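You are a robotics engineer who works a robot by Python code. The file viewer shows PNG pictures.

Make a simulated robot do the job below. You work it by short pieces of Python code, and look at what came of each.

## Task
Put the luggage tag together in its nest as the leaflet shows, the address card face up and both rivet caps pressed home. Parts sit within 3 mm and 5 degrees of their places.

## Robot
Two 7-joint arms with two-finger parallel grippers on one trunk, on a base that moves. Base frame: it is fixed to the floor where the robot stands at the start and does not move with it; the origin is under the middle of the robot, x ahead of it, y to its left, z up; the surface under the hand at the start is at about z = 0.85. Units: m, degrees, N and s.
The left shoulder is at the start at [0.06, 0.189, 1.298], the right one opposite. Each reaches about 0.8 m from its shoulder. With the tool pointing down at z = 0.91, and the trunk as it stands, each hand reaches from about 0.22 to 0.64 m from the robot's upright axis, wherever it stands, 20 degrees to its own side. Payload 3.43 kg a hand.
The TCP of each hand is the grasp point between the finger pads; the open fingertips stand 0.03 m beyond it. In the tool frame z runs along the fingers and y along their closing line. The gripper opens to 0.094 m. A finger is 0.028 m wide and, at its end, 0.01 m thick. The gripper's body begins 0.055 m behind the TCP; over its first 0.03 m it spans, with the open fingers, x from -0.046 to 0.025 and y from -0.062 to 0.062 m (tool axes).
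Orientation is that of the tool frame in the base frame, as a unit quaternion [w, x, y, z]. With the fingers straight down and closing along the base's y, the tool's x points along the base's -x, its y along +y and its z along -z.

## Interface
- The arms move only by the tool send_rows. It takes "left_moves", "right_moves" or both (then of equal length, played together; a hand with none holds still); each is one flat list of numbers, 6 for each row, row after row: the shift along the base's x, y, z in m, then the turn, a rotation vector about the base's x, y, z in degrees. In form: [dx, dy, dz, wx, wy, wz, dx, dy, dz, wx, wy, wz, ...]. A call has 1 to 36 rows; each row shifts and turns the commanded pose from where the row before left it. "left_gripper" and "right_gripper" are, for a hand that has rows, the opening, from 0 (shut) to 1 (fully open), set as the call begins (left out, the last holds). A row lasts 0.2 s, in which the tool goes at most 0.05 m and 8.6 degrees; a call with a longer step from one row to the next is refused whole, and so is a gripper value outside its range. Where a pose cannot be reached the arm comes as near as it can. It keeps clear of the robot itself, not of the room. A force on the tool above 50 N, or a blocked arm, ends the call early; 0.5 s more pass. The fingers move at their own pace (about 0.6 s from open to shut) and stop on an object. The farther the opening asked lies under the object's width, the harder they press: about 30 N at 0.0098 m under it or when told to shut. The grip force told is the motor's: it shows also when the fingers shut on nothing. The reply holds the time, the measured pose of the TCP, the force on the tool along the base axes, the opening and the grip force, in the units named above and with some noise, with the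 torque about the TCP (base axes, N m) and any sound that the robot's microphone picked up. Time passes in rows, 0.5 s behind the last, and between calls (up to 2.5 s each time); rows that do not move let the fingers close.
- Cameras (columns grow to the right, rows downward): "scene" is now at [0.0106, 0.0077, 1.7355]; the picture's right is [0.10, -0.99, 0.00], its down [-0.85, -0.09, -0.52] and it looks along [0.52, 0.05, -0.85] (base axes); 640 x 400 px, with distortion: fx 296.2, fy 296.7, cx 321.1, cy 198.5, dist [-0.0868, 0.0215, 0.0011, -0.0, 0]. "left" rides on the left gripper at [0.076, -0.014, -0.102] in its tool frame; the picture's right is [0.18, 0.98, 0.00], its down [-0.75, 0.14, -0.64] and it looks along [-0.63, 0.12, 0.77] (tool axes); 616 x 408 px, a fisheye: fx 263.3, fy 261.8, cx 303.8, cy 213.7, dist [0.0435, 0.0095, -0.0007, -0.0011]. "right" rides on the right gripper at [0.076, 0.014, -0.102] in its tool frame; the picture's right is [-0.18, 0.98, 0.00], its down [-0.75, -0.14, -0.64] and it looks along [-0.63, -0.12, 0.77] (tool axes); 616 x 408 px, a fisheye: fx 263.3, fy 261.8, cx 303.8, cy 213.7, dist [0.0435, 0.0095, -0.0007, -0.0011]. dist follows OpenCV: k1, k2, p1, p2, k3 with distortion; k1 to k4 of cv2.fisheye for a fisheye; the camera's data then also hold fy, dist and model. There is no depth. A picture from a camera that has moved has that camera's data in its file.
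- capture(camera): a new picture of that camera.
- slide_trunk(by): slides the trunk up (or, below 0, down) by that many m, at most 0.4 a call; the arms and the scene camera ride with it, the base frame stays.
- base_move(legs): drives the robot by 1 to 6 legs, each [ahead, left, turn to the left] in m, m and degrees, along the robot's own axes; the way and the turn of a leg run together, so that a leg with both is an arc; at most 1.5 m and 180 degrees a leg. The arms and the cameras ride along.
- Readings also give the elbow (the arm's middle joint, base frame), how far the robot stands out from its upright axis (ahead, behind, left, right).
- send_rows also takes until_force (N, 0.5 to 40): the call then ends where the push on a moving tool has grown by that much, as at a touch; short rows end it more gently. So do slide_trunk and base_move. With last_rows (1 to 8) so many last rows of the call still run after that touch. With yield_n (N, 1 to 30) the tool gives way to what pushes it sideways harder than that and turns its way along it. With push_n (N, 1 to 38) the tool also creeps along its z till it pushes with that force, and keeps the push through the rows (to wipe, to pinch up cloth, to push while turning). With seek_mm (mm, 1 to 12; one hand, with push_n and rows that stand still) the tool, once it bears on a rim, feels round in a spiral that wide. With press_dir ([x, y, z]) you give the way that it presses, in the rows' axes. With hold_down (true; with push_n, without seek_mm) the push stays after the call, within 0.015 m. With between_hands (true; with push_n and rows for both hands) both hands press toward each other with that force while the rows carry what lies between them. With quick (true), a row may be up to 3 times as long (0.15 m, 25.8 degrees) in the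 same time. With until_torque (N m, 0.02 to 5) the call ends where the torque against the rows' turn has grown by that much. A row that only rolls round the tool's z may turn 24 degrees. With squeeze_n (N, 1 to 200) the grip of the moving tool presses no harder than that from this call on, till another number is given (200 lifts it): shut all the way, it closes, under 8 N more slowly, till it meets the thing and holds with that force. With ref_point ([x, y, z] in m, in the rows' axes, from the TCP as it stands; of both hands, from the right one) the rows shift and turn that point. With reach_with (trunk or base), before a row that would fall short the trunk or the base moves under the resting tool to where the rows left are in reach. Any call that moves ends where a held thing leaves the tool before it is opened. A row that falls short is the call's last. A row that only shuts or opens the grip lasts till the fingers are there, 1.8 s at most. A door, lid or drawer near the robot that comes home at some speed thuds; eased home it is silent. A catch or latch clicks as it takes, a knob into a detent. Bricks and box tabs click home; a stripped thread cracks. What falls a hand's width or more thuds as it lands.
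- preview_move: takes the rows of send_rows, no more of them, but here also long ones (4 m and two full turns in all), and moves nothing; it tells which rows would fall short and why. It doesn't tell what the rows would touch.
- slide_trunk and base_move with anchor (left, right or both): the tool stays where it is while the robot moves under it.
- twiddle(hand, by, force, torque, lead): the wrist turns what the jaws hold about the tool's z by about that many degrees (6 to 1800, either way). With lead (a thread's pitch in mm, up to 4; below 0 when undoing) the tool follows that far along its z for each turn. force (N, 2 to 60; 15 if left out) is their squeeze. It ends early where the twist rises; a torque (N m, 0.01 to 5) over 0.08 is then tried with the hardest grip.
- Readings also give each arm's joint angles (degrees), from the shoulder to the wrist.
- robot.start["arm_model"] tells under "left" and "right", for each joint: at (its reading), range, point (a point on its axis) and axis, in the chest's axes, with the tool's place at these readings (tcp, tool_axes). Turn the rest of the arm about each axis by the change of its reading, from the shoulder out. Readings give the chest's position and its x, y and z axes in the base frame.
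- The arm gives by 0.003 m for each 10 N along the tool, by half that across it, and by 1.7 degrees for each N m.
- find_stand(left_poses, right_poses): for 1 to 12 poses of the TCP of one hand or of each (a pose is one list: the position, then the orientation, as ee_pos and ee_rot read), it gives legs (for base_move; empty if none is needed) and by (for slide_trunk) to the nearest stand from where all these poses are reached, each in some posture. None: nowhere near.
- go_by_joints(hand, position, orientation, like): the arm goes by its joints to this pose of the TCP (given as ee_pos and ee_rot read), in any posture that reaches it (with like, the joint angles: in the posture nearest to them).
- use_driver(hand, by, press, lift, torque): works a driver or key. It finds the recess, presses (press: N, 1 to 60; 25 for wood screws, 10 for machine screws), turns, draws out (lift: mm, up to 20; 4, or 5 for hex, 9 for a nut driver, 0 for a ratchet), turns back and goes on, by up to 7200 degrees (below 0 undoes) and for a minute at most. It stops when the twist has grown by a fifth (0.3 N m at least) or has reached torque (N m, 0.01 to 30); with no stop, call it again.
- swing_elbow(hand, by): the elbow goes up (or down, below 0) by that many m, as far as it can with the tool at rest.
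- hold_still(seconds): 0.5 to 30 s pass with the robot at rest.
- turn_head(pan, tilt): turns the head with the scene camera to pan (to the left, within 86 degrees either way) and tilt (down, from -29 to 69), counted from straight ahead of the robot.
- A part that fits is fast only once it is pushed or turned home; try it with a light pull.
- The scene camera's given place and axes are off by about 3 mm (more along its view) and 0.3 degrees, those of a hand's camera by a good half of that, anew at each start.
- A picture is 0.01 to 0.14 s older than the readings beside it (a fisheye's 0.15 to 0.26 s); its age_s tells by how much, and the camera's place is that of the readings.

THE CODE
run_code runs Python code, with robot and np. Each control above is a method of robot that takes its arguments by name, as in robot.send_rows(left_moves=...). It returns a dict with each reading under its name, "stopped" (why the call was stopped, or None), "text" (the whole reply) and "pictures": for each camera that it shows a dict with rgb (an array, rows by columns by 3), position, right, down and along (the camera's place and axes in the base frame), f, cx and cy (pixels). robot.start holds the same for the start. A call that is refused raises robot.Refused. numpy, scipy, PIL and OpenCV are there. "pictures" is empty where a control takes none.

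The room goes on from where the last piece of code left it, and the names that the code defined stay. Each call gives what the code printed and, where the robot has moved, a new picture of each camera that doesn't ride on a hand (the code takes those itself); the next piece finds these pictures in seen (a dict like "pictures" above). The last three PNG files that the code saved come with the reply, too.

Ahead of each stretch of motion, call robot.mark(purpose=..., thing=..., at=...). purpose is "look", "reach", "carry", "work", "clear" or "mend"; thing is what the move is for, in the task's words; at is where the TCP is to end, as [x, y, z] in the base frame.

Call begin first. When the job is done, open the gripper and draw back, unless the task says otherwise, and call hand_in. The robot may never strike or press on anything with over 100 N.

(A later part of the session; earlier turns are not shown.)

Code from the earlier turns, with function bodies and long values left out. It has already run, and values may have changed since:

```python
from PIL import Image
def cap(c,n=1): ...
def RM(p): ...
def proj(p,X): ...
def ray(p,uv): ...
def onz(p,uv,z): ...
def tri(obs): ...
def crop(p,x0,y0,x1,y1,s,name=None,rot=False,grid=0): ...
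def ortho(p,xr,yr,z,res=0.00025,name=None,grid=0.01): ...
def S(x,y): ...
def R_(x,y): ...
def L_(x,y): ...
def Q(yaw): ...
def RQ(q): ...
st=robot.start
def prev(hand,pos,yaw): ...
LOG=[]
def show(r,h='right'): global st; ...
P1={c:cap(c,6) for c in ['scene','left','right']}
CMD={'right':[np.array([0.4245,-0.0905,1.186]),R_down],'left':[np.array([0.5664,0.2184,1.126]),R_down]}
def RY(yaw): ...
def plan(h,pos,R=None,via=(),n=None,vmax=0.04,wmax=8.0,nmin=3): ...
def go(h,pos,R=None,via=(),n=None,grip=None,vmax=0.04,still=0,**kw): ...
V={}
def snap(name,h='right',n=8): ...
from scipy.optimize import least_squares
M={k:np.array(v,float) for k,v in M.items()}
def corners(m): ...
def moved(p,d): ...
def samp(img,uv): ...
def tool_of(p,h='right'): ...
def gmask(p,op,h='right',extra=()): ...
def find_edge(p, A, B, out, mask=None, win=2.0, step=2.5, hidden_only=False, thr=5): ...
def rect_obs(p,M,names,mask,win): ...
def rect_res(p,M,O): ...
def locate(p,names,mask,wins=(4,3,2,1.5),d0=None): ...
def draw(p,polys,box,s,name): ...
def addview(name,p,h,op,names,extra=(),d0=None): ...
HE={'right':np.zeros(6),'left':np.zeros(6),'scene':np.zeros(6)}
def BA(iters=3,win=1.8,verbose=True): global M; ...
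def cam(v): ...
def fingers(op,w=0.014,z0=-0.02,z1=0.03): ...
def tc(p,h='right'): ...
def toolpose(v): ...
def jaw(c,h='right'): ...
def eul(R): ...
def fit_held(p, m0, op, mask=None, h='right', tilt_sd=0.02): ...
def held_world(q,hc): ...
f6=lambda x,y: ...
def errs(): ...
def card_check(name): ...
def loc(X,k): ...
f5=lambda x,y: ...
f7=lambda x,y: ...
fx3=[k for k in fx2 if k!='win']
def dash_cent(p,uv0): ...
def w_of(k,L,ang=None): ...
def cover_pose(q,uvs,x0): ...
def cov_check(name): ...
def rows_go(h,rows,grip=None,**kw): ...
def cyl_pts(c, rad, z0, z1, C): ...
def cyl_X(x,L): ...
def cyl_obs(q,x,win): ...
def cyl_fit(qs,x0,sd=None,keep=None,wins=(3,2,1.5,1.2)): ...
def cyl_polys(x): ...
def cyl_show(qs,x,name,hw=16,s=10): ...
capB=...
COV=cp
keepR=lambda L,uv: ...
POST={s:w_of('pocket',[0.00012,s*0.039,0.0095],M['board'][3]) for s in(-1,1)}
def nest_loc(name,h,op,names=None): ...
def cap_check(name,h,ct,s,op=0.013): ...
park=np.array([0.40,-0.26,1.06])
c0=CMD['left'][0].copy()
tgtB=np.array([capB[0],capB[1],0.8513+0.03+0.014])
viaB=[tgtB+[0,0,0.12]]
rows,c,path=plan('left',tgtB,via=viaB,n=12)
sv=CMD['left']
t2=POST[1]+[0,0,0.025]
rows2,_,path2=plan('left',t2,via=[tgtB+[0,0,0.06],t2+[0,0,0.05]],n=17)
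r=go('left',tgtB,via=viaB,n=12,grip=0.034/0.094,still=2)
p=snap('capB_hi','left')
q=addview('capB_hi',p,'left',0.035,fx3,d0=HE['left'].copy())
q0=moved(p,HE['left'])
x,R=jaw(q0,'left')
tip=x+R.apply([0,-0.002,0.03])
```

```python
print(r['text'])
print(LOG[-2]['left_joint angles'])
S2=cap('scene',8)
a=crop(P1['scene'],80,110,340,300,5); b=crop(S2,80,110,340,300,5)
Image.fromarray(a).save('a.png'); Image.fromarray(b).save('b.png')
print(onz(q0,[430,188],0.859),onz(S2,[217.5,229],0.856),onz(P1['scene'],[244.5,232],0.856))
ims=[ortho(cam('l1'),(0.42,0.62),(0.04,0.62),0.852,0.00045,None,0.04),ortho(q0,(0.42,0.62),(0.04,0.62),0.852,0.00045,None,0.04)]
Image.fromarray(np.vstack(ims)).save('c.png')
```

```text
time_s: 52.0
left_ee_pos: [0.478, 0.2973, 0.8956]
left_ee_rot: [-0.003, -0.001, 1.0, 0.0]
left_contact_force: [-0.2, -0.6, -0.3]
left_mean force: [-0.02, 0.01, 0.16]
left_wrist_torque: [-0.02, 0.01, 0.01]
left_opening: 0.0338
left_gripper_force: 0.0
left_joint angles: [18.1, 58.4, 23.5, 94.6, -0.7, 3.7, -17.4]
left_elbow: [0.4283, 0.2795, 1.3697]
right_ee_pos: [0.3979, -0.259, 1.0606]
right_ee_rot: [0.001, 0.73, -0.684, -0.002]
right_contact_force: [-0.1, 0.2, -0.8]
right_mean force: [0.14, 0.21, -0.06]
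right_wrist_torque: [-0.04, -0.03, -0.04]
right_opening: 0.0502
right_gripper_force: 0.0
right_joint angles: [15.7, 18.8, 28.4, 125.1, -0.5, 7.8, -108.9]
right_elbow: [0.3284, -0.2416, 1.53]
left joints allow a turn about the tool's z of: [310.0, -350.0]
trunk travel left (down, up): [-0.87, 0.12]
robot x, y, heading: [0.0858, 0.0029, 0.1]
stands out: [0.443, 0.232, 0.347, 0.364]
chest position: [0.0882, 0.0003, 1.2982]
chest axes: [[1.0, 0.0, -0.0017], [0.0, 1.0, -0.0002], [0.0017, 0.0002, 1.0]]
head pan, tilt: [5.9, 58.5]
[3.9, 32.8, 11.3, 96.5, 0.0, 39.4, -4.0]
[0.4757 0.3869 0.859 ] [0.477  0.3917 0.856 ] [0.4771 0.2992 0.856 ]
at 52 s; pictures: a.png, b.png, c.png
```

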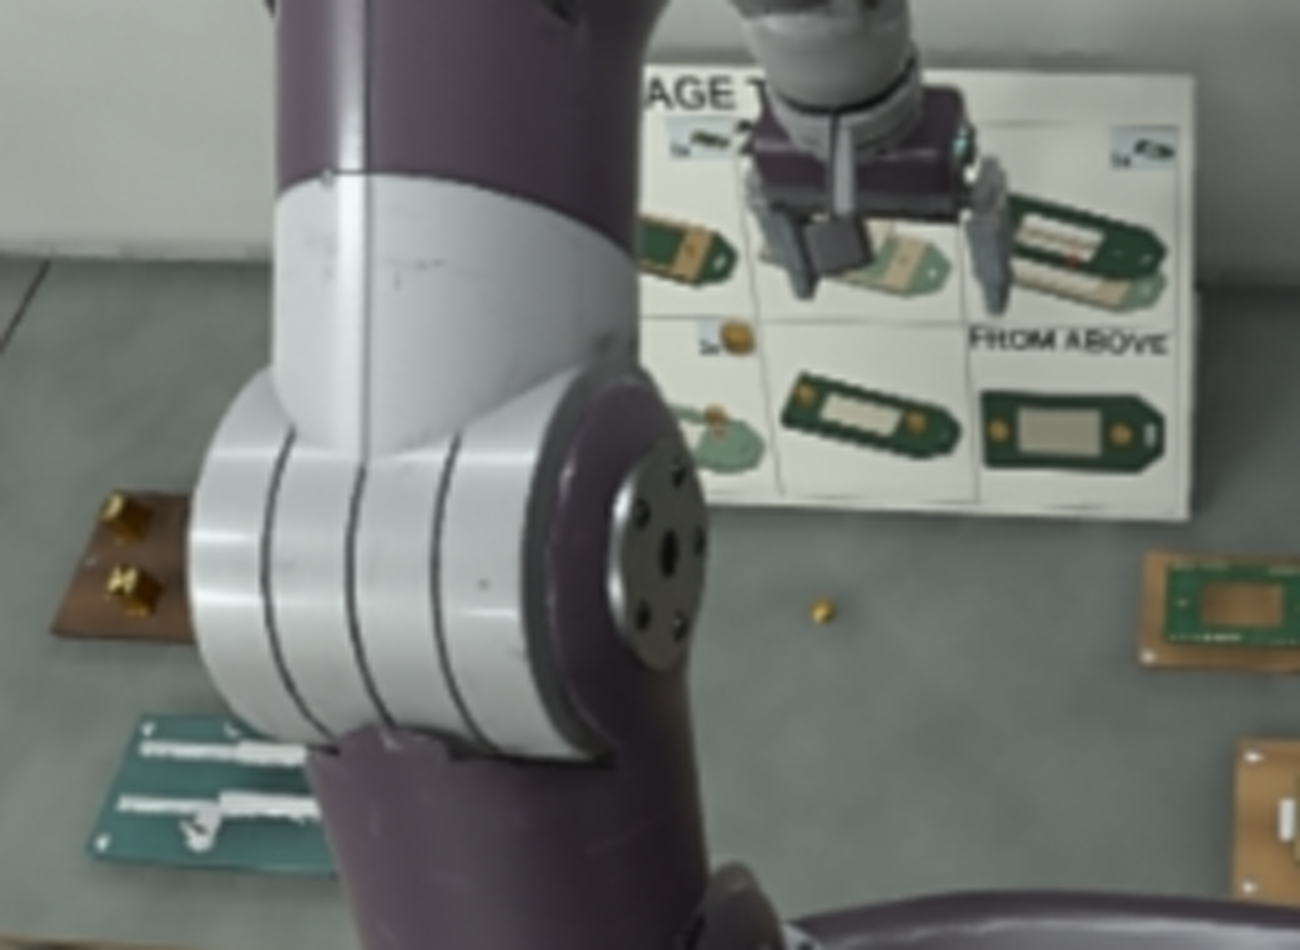

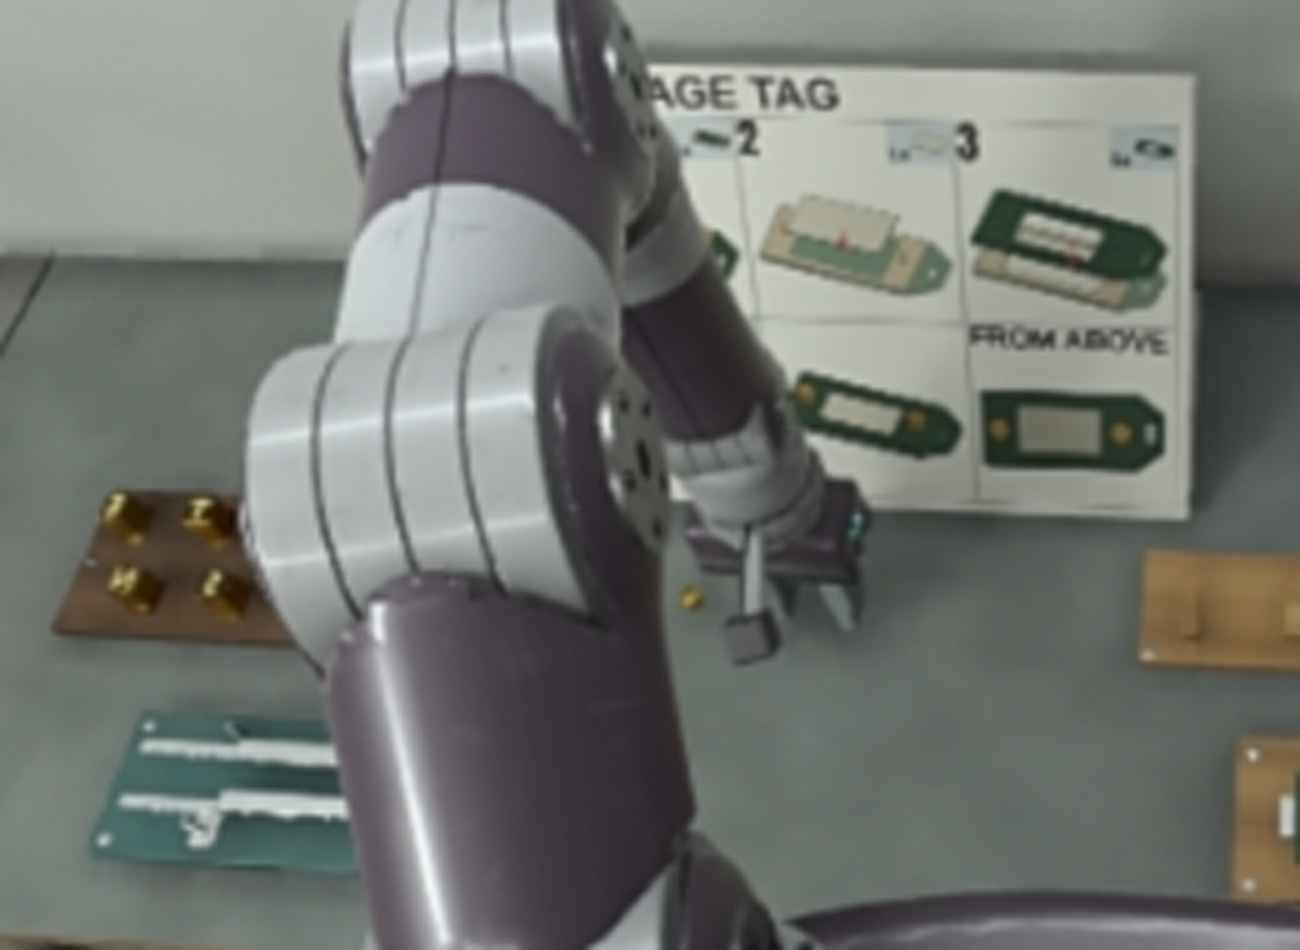

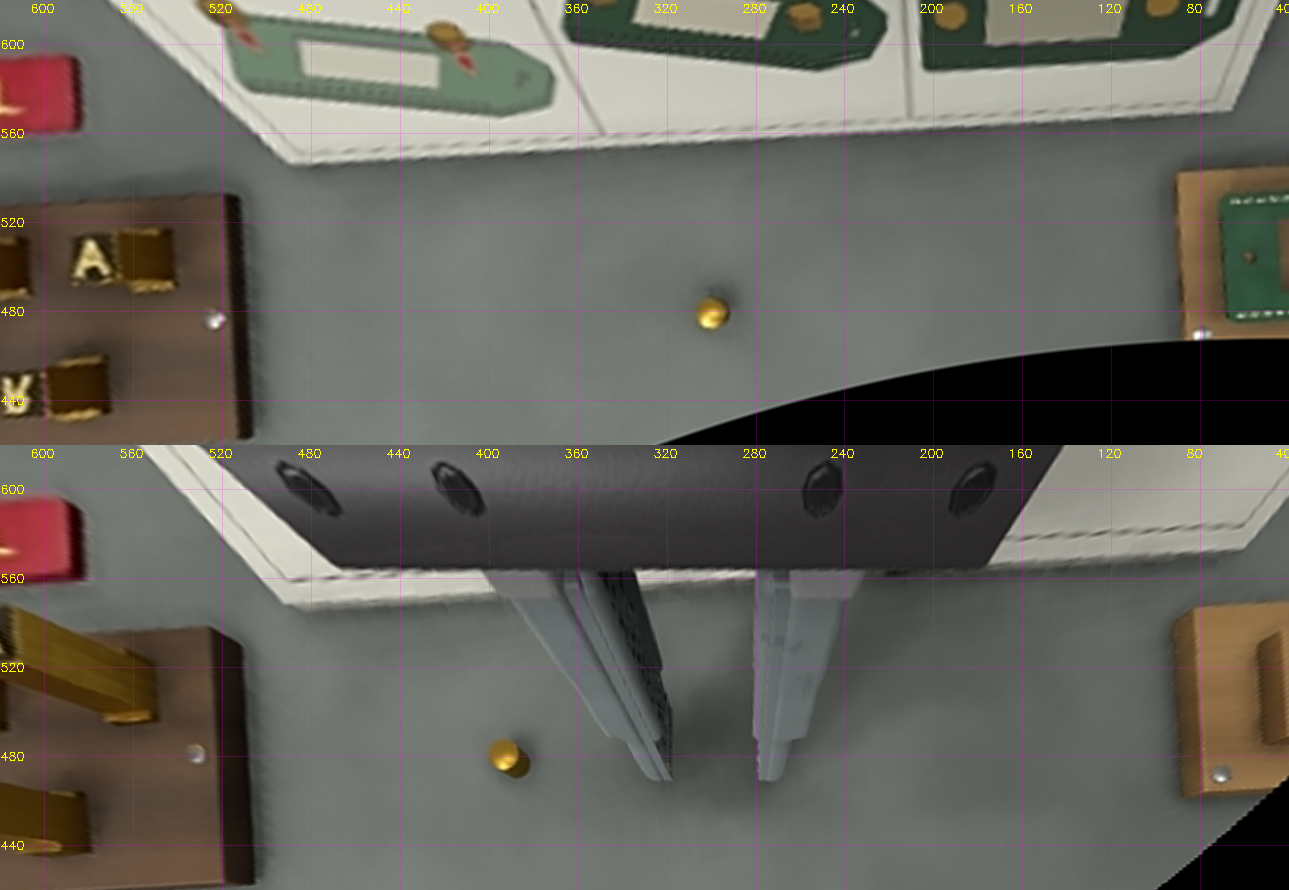

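```python
p=snap('capB_hi2','left'); q0=moved(p,HE['left'])
xb=cyl_fit([q0],[0.4757,0.3869,0.8513,0.0078,0.0065],sd=[.01,.01,.0001,.0002,.0003])
f7b=lambda x,y:[230+(x+.5)/7-.5,110+(y+.5)/7-.5]
fc=onz(tool_of(p,'left'),[f7b(300,244),f7b(735,316)],0.03); print(fc*1000); JY=fc[:,1].mean()
x,R=jaw(q0,'left'); tip=x+R.apply([0,JY,0.03]); print(tip)
c0=CMD['left'][0].copy(); tgt=c0+np.r_[xb[:2],0.8513+0.011]-tip
robot.mark(purpose='mend',thing='second rivet cap',at=list(tgt))
r=go('left',tgt,via=[c0+[0,0.02,0.008],tgt+[0,-0.005,0.02]],n=7,still=2)
p=snap('capB_hi3','left'); q0=moved(p,HE['left'])
x,R=jaw(q0,'left'); tip=x+R.apply([0,JY,0.03]); print('tip',tip,eul(R))
xb2=cyl_fit([q0],xb,sd=[.01,.01,.0001,.0002,.0003])
draw(q0,cyl_polys(xb2),(0,0,616,408),2,'a.png'); crop(p,230,110,380,250,7,'b.png')
```

```text
capB_hi2 cam [0.4013 0.2833 0.9975] in tool(cmd) [ 0.0777 -0.0159 -0.1022] in tool(meas) [ 0.0773 -0.0138 -0.1014]
cyl [476.93 388.19 851.3    8.04   6.29] [0.09 0.11 0.1  0.13 0.04] rms 0.24
[[ 13.0882 -19.5937  30.    ]
 [ 13.159   15.3165  30.    ]]
[0.4757 0.297  0.8662]
t 53.9 stopped None
left pos [0.4783, 0.391, 0.8926] yaw,ry,rx [ 0.11  0.34 -0.11] F [-0.4, 0.8, 0.6] T [0.0, 0.01, -0.01] open 0.0338 gf 0.1
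   left_mean force [0.16, 0.25, 0.29]
   right_mean force [-0.22, 0.06, -0.14]
   left joints allow a turn about the tool's z of [140.0, -200.0]
capB_hi3 cam [0.4018 0.3754 0.9946] in tool(cmd) [ 0.0784 -0.015  -0.1032] in tool(meas) [ 0.0771 -0.0156 -0.1015]
tip [0.4761 0.3892 0.8633] [-0.016   0.2728  0.0947]
cyl [477.87 388.63 851.3    7.94   6.38] [0.09 0.05 0.1  0.15 0.04] rms 0.24
at 54 s; pictures: scene, a.png, b.png
```

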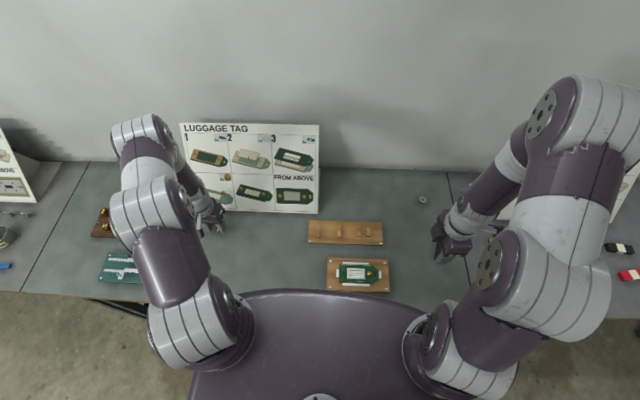

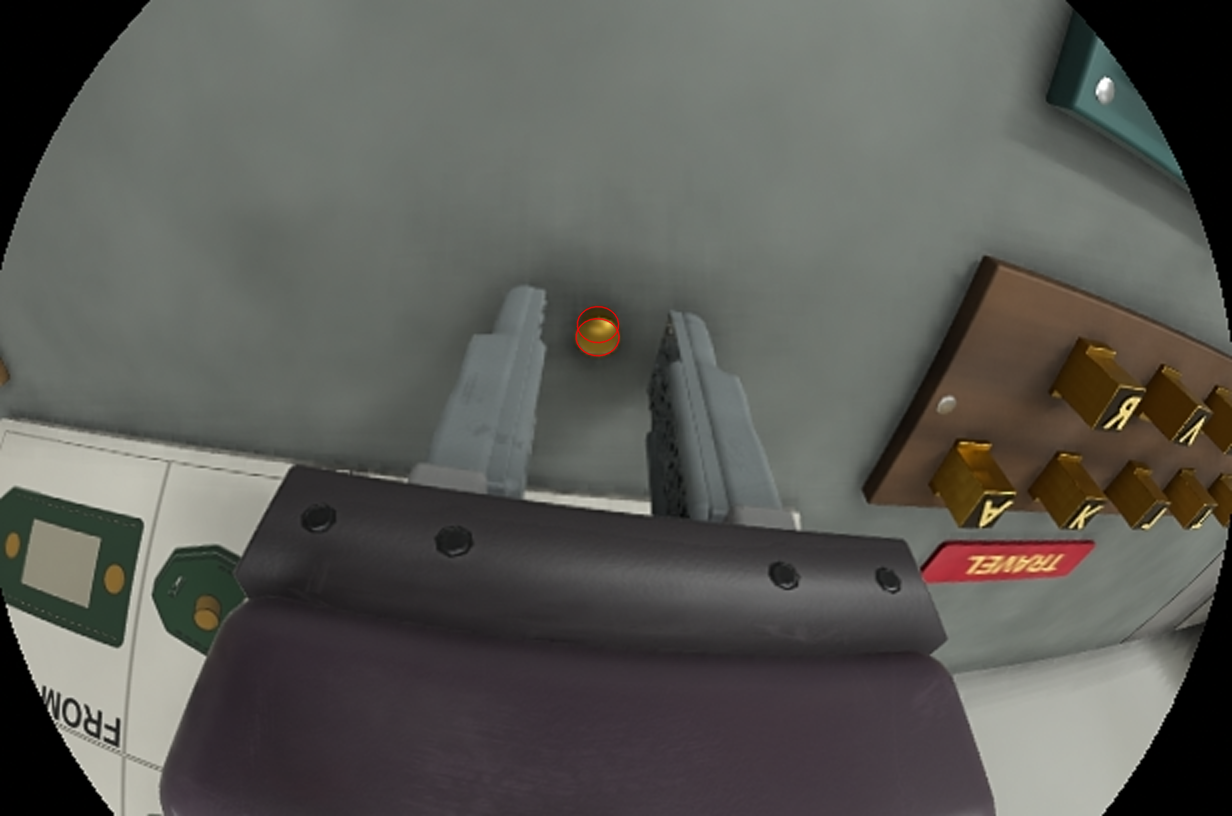

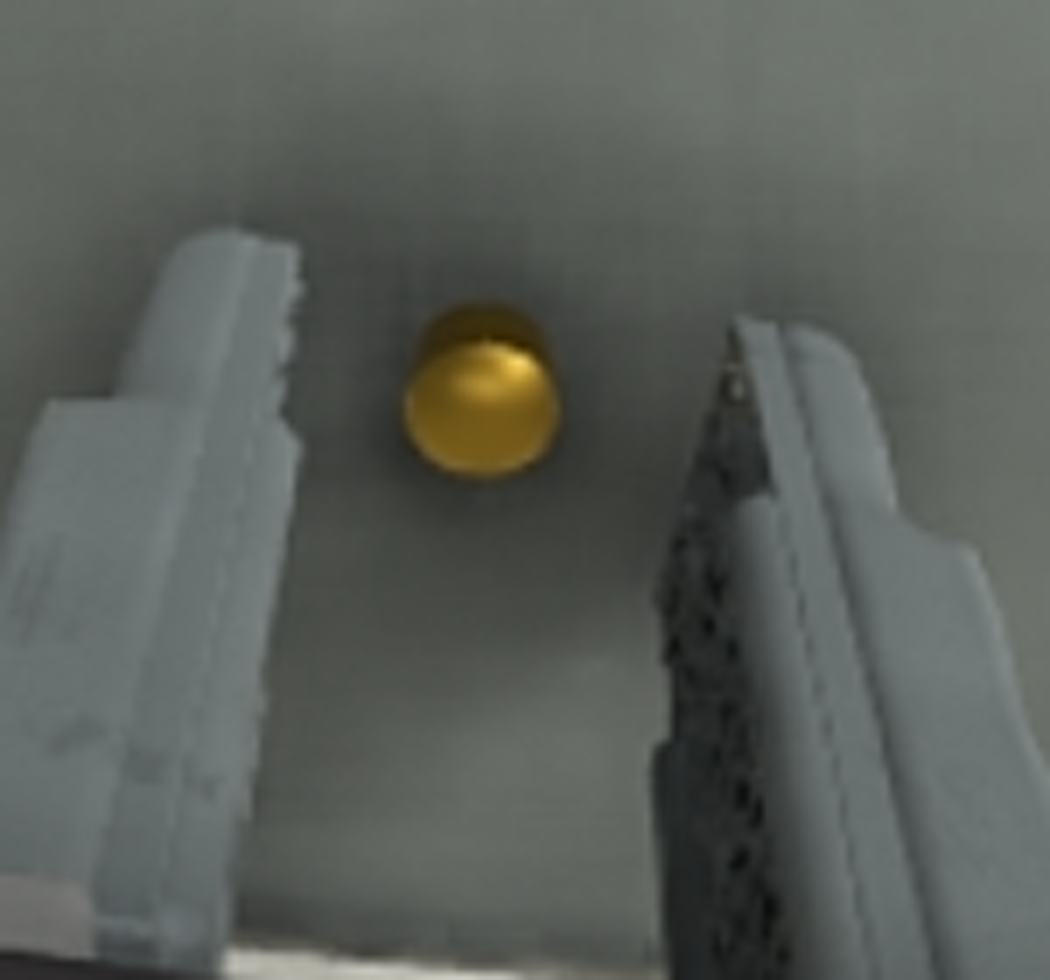

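```python
tgt=CMD['left'][0]+[0.0008,-0.0004,-0.0098]
robot.mark(purpose='reach',thing='second rivet cap',at=list(tgt))
r=go('left',tgt,n=3,still=2)
p=snap('capB_lo','left'); q0=moved(p,HE['left'])
x,R=jaw(q0,'left'); tip=x+R.apply([-0.0009,JY,0.03]); print('tip',tip,eul(R))
xb3=cyl_fit([q0],xb2,sd=[.01,.01,.0001,.0002,.0003]); e=(tip-xb3[:3])*1000; print(e)
crop(p,230,110,380,250,7,'a.png')
if 0.8<e[2]<3.5 and abs(e[0])<2.5 and abs(e[1])<1.3:
    r=rows_go('left',[[0,0,0]],grip=0,squeeze_n=30)
    p=snap('capB_grip','left')
    crop(p,230,110,380,250,7,'b.png')
```

```text
t 55.0 stopped None
left pos [0.4792, 0.3906, 0.8849] yaw,ry,rx [ 0.11  0.34 -0.  ] F [0.0, 0.2, -0.4] T [-0.01, -0.03, -0.04] open 0.0338 gf 0.1
   left_mean force [0.08, 0.19, -0.23]
   right_mean force [0.06, -0.27, -0.14]
   left joints allow a turn about the tool's z of [140.0, -200.0]
capB_lo cam [0.4047 0.3753 0.9859] in tool(cmd) [ 0.0763 -0.0147 -0.1043] in tool(meas) [ 0.0751 -0.0152 -0.1006]
tip [0.4799 0.3889 0.8545] [ 0.0363  0.2925 -0.0114]
cyl [479.22 388.48 851.3    7.92   6.34] [0.09 0.04 0.1  0.14 0.04] rms 0.28
[0.6745 0.4268 3.2447]
t 55.9 stopped None
left pos [0.4791, 0.3904, 0.8848] yaw,ry,rx [ 0.11  0.34 -0.11] F [0.4, 0.4, 1.2] T [-0.01, -0.02, 0.0] open 0.012 gf 29.9
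   left_mean force [0.3, -0.23, 0.08]
   right_mean force [-0.12, -0.05, -0.14]
   left joints allow a turn about the tool's z of [140.0, -200.0]
capB_grip cam [0.4048 0.375  0.9859] in tool(cmd) [ 0.0762 -0.015  -0.1043] in tool(meas) [ 0.0749 -0.0155 -0.1006]
at 56 s; pictures: scene, a.png, b.png
```

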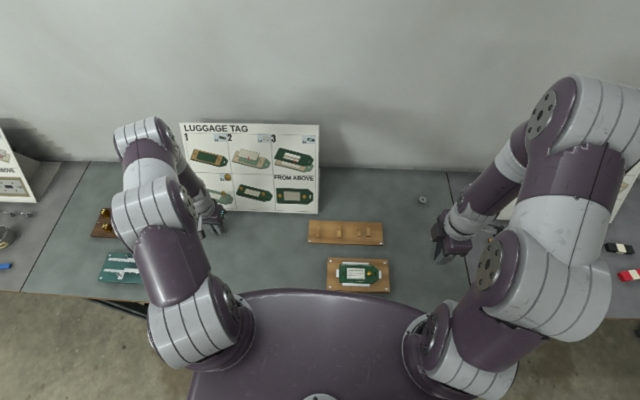

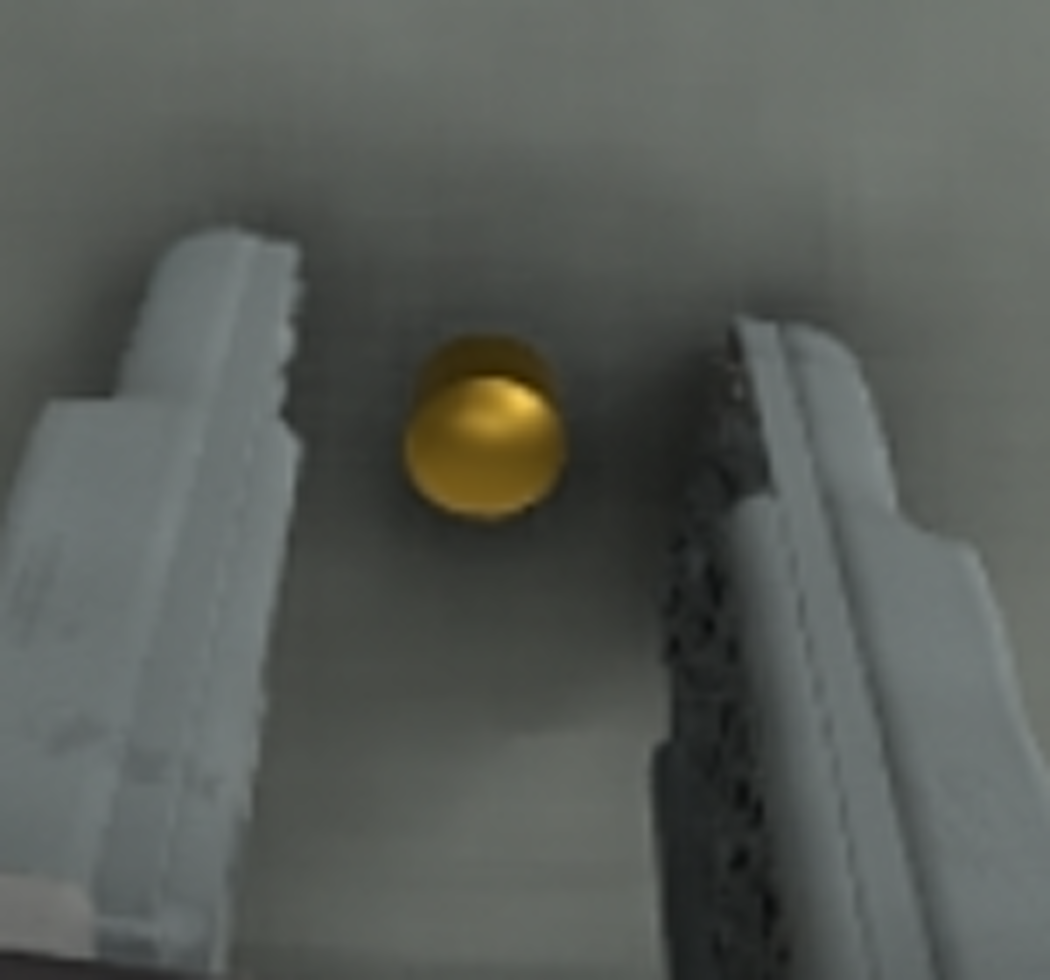

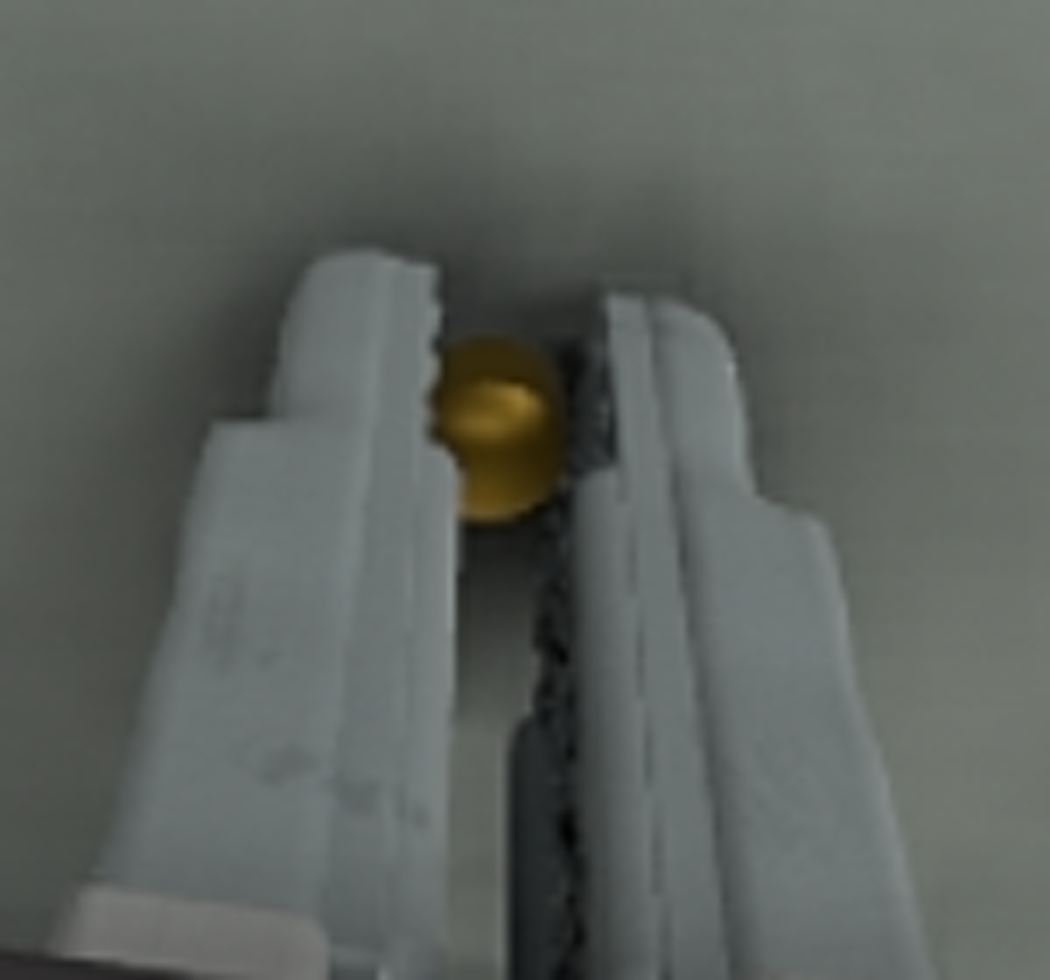

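```python
qg=moved(V['capB_grip'],HE['left']); q3=moved(V['capB_hi3'],HE['left']); qh=moved(V['capB_hi'],HE['left'])
F={'screw':tri([(q3,np.array([473,202])),(qh,np.array([541,216])),(cam('l1'),np.array([501.7,83.5]))])[0],
'bnear':tri([(q3,np.array([498,129])),(qh,np.array([568,160])),(cam('l1'),np.array([510.5,51]))])[0],
'bfar':tri([(q3,np.array([436,251.5])),(qh,np.array([505,256])),(cam('l1'),np.array([486.5,112.5]))])[0],
'leafR':tri([(q3,np.array([1.5,209])),(qh,np.array([53.5,220.5])),(cam('l1'),np.array([196,73]))])[0],
'leafL':tri([(qh,np.array([478,260])),(cam('l1'),np.array([470.5,115]))])[0]}
print(F)
QS=[cam('l0'),cam('l1'),qh,q3,qg]; U={}
rowsI=[]
for i,qq in enumerate(QS):
    row=[]
    for k,X in F.items():
        u=proj(qq,X).round().astype(int); U[i,k]=u
        pad=dict(qq); pad['rgb']=np.pad(qq['rgb'],((40,40),(40,40),(0,0)))
        row.append(crop(pad,u[0]+30,u[1]+30,u[0]+50,u[1]+50,12))
    rowsI.append(np.hstack(row))
Image.fromarray(np.clip(np.vstack(rowsI)*1.25,0,255).astype(np.uint8)).save('a.png')
crop(qg,0,0,616,408,2,'b.png')
```

```text
{'screw': array([0.4762, 0.5161, 0.8615]), 'bnear': array([0.422 , 0.513 , 0.8528]), 'bfar': array([0.53  , 0.5126, 0.861 ]), 'leafR': array([0.5706, 0.0669, 0.8547]), 'leafL': array([0.5448, 0.4887, 0.8547])}
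at 56 s; pictures: a.png, b.png
```

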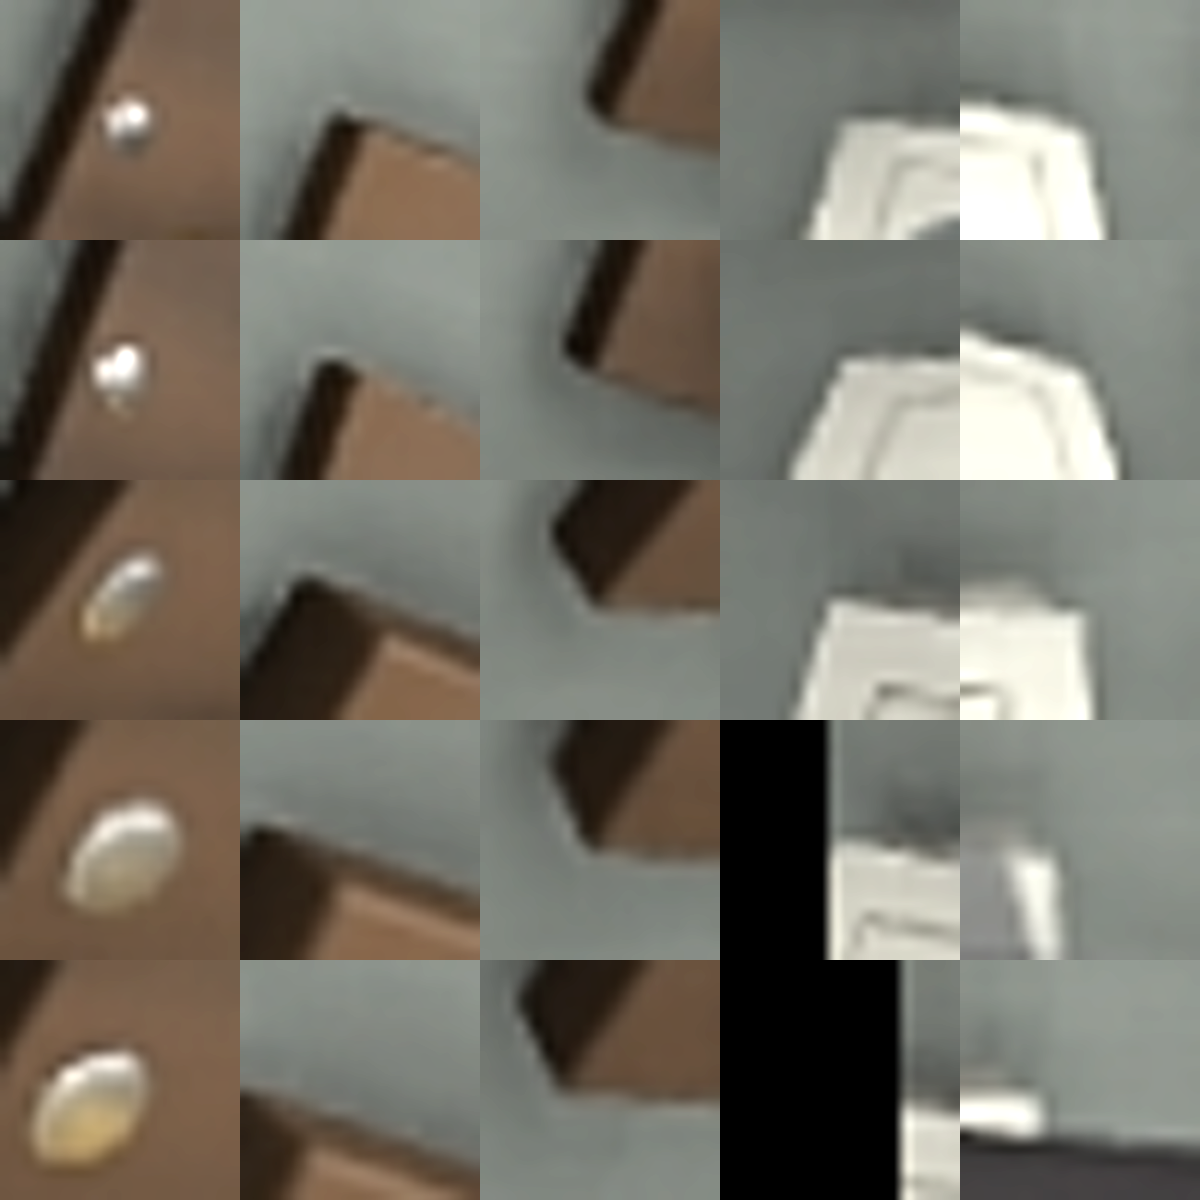

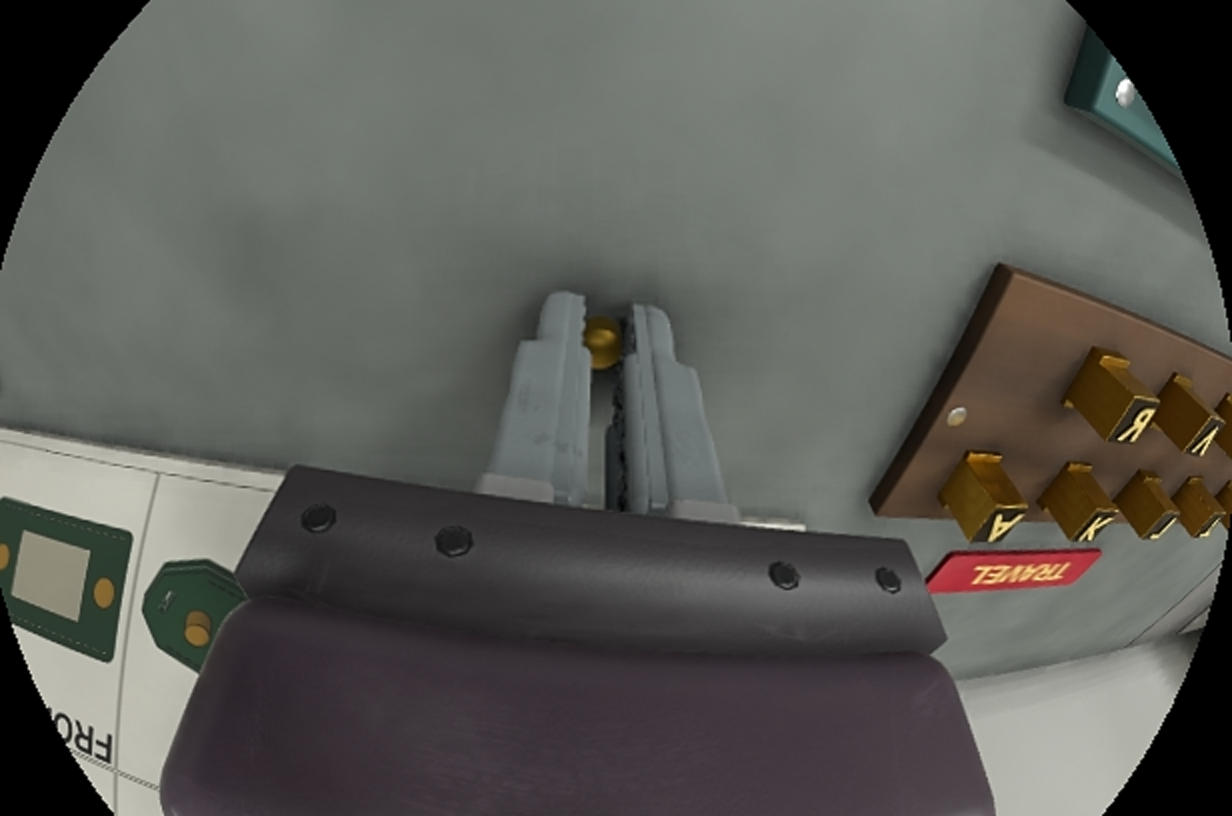

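```python
pk={('screw','s'):[(128,123),(119,372),(122,598),(124,857),(90,1109)],
('bnear','t'):[(363,125),(359,372),(383,635),(338,883),(305,1150)],
('bnear','b'):[(338,109),(321,354),(303,574),(259,822),None],
('bfar','t'):[(612,125),(592,374),(599,610),(596,853),(563,1091)],
('bfar','b'):[(583,102),(562,353),(549,533),(548,765),(516,998)],
('leafR','t'):[(842,119),(846,359),(831,600),(835,841),None],
('leafL','t'):[(1086,132),(1085,376),(1084,613),(1056,850),(1042,1097)]}
ks=list(pk); ob=[]
for j,k in enumerate(ks):
    for i,xy in enumerate(pk[k]):
        if xy: ob.append((i,j,U[i,k[0]]-10+(np.array(xy)%240+.5)/12-.5))
def f(x):
    X=x[:21].reshape(7,3); D=x[21:51].reshape(5,6); he=x[51:]; C=[moved(QS[i],D[i]) for i in range(5)]
    r=[(proj(C[i],X[j])-u)/0.25 for i,j,u in ob]
    r+=[np.r_[(D[i]-he)[:3]/0.0008,(D[i]-he)[3:]/0.0013] for i in range(5)]+[he[:3]/0.001,he[3:]/0.0015]
    r+=[[(X[j,2]-0.8513)/0.0002] for j in (2,4)]
    return np.concatenate(r)
s=least_squares(f,np.r_[np.concatenate([F[k[0]] for k in ks]),np.zeros(36)],x_scale=1e-3,loss='soft_l1')
print(s.x[:21].reshape(7,3),(s.x[21:].reshape(6,6)*1000).round(2),np.std(s.fun))
qg2=moved(qg,s.x[45:51]); print(qg['position'],qg2['position'])
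qg2['rgb']=np.clip(qg2['rgb']*1.8,0,255).astype(np.uint8)
keepL=lambda L,uv:(uv[:,0]>297.5)|((uv[:,1]<169)&(uv[:,0]>294))
xb4=cyl_fit([qg2],np.r_[xb3[:2],0.8513,0.0079,0.0064],sd=[.01,.01,.00005,.0002,.0001],keep=keepL)
x,R=jaw(qg2,'left'); capB_t=R.inv().apply(xb4[:3]-x); print('cap in jaw',capB_t*1000,'jaw-cmd',(x-CMD['left'][0])*1000)
cyl_show([qg2],xb4,'c.png',24,12)
c0=CMD['left'][0].copy(); tgt=c0+POST[1]+[0,0,0.011]-xb4[:3]
via=[c0+[0,0,0.05],c0+[0,0,0.08],tgt+[0,0,0.04]]
rows,c,path=plan('left',tgt,via=via,n=18); print(path[[1,2,3,5,9,13,15,16,17,18]])
pv=robot.preview_move(left_moves=[float(x) for x in rows.ravel()]+[0,0,-0.028,0,0,0])['text']; print(pv)
```

```text
[[0.4764 0.5151 0.8623]
 [0.4233 0.5058 0.8601]
 [0.4232 0.5066 0.8513]
 [0.5319 0.5127 0.8601]
 [0.5321 0.5124 0.8513]
 [0.5693 0.0668 0.8559]
 [0.5458 0.4872 0.8554]] [[-0.27  0.04  1.05 -0.02  1.95 -0.62]
 [-0.18  0.02 -0.48 -0.32  0.71  0.29]
 [-0.16  0.54  0.7  -0.02  0.31 -0.62]
 [ 0.09  0.06 -0.16  0.33  1.18  0.94]
 [ 0.64 -0.39 -2.66  0.6  -0.14  0.67]
 [-0.    0.04 -0.06  0.1   0.65  0.12]] 0.7428656138107848
[0.4038 0.3767 0.9869] [0.4017 0.377  0.9887]
cyl [478.4  388.88 851.3    8.1    6.52] [0.1  0.09 0.05 0.17 0.07] rms 0.2
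cap in jaw [-1.4815 -2.129  35.011 ] jaw-cmd [-3.9297  0.998   4.7388]
[[ 0.481   0.39    0.8858]
 [ 0.4808  0.3891  0.8976]
 [ 0.4787  0.3811  0.9141]
 [ 0.4664  0.3344  0.936 ]
 [ 0.4295  0.194   0.9501]
 [ 0.3925  0.0528  0.9455]
 [ 0.379   0.0014  0.9378]
 [ 0.3744 -0.0159  0.9325]
 [ 0.3719 -0.0256  0.9263]
 [ 0.3715 -0.027   0.9225]]
every row is in reach
at 56 s; pictures: scene, t.png, c.png
```

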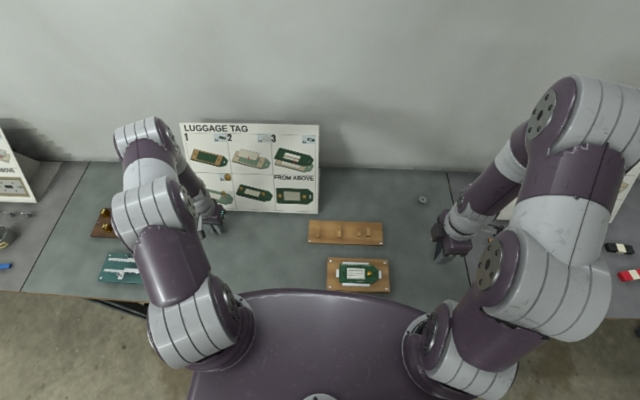

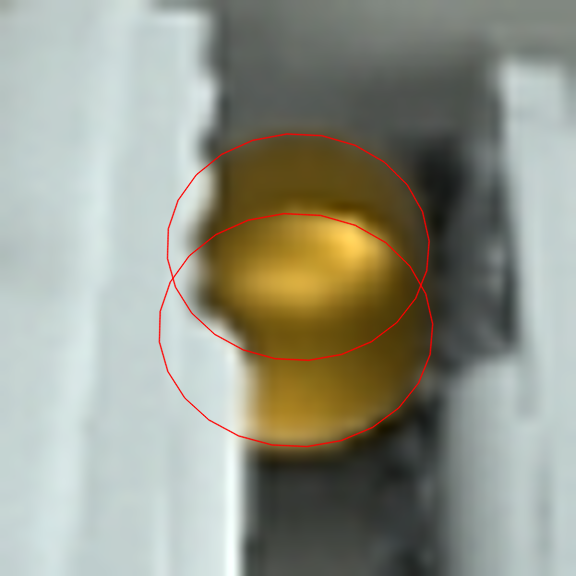

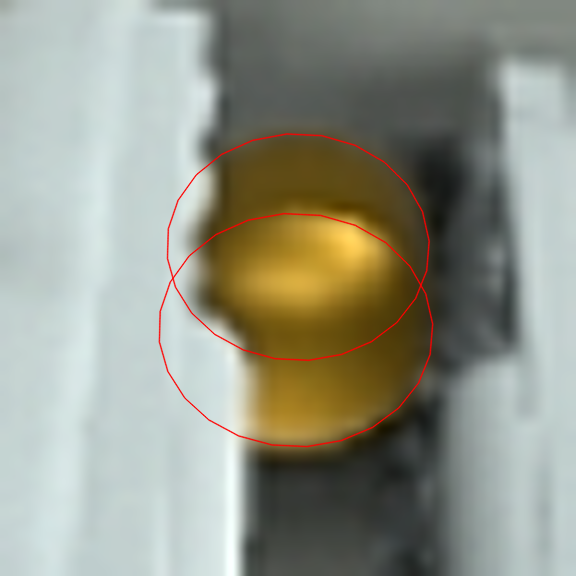

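```python
robot.mark(purpose='carry',thing='second rivet cap',at=list(tgt))
r=go('left',tgt,via=via,n=18,still=3); print(r['left_joint angles'])
def cap_checkL(name,s=1):
    q=nest_loc(name,'left',0.017,names=[k for k in fx3 if k!='wfar']); x,R=jaw(q,'left'); w=x+R.apply(capB_t); print('cap bottom-post tip',(w-POST[s])*1000,eul(R),'over cover',(w[2]-COV[0][2])*1000)
    draw(q,[corners(M[k]) for k in fx3],(0,0,616,408),2,'a.png')
    q2=dict(q); q2['rgb']=np.clip(q['rgb']*1.5,0,255).astype(np.uint8)
    draw(q2,cyl_polys(np.r_[w,0.008,0.0065])+cyl_polys(np.r_[POST[s]-[0,0,0.0063],0.0043,0.002]),(235,110,375,240),8,'b.png')
    return w-POST[s]
e=cap_checkL('capB_hover')
```

```text
t 60.8 stopped None
left pos [0.371, -0.0287, 0.9224] yaw,ry,rx [-0.    0.11  0.11] F [0.0, -0.4, -0.8] T [0.01, -0.01, 0.0] open 0.012 gf 29.7
   left_mean force [0.02, 0.03, -0.02]
   right_mean force [0.12, -0.09, -0.05]
   left joints allow a turn about the tool's z of [360.0, -290.0]
[-43.8, 45.8, 33.8, 100.2, 25.4, 0.2, 18.5]
capB_hover cam [ 0.2959 -0.0429  1.0268] in tool(cmd) [ 0.0756 -0.0159 -0.1043] in tool(meas) [ 0.0753 -0.014  -0.1043]
capB_hover [ 3.6  -0.74 -2.61  0.41  1.16  3.44] rms 0.098 13
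cap bottom-post tip [ 1.464   0.1944 10.0024] [ 0.1045  0.0758 -0.0984] over cover 16.29023639818028
at 61 s; pictures: scene, a.png, b.png
```

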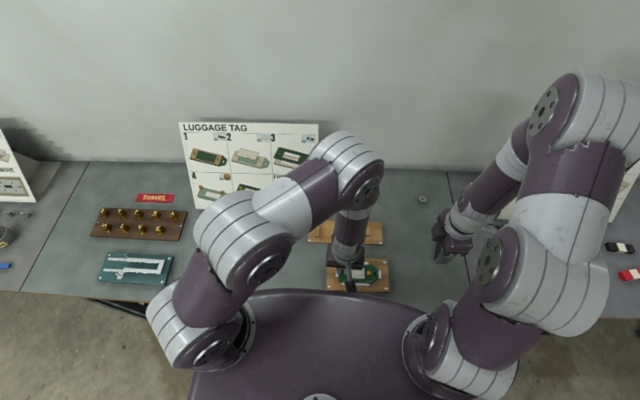

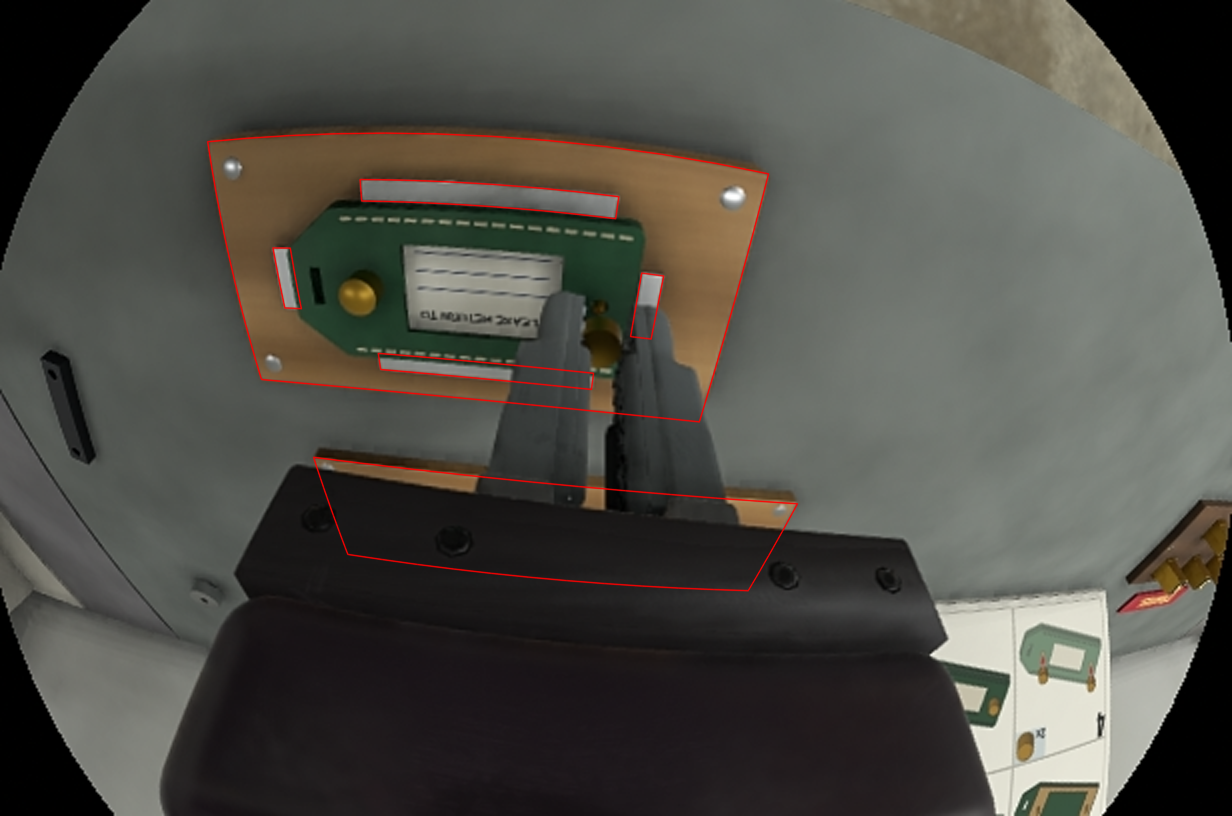

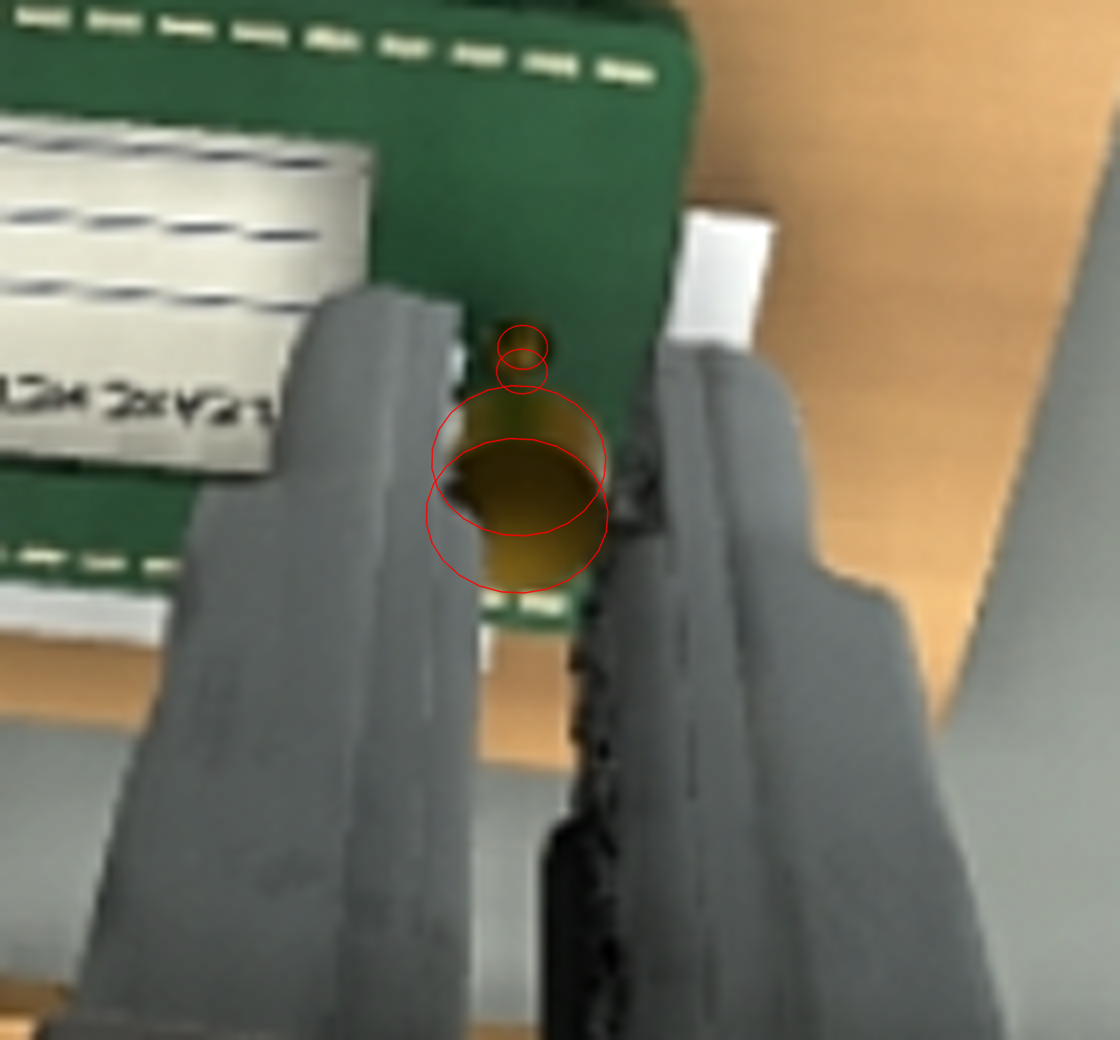

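```python
xA=cyl_fit([cam('capB_hover'),cam('r_park')],np.r_[POST[-1][:2],COV[0][2],0.008,0.0064],sd=[.01,.01,.01,.0003,.0002]); print('capA base over cover',(xA[2]-COV[0][2])*1000,(xA[:2]-POST[-1][:2])*1000)
rows=[[-0.0006,-0.0001,-0.002],[-0.0007,-0.0001,-0.003],[-0.0002,0,-0.003],[0,0,-0.0018],[0,0,0],[0,0,0],[0,0,0]]
robot.mark(purpose='carry',thing='second rivet cap',at=list(CMD['left'][0]+np.sum(rows,0)))
r=rows_go('left',rows,until_force=3); print(r['left_joint angles'])
e=cap_checkL('capB_tip')
```

```text
cyl [ 373.44 -106.62  875.22    7.81    6.49] [0.06 0.05 0.14 0.14 0.04] rms 0.26
capA base over cover 0.3102302619357733 [-0.114  -0.5669]
t 62.4 stopped None
left pos [0.3684, -0.0288, 0.9143] yaw,ry,rx [-0.    0.11  0.11] F [-0.1, 0.3, -0.3] T [-0.04, 0.01, 0.0] open 0.012 gf 29.8
   left_mean force [-0.19, -0.07, -0.18]
   right_mean force [-0.02, -0.13, 0.09]
   left joints allow a turn about the tool's z of [360.0, -290.0]
[-44.1, 45.2, 38.2, 96.4, 25.6, 0.2, 18.5]
capB_tip cam [ 0.2939 -0.0418  1.017 ] in tool(cmd) [ 0.0761 -0.0146 -0.1043] in tool(meas) [ 0.0747 -0.0128 -0.1026]
capB_tip [ 2.84 -0.75 -3.19  0.38  0.87  1.58] rms 0.089 10
cap bottom-post tip [-0.847   0.4805  0.5986] [ 0.1     0.107  -0.0909] over cover 6.886403305216504
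at 62 s; pictures: scene, a.png, b.png
```

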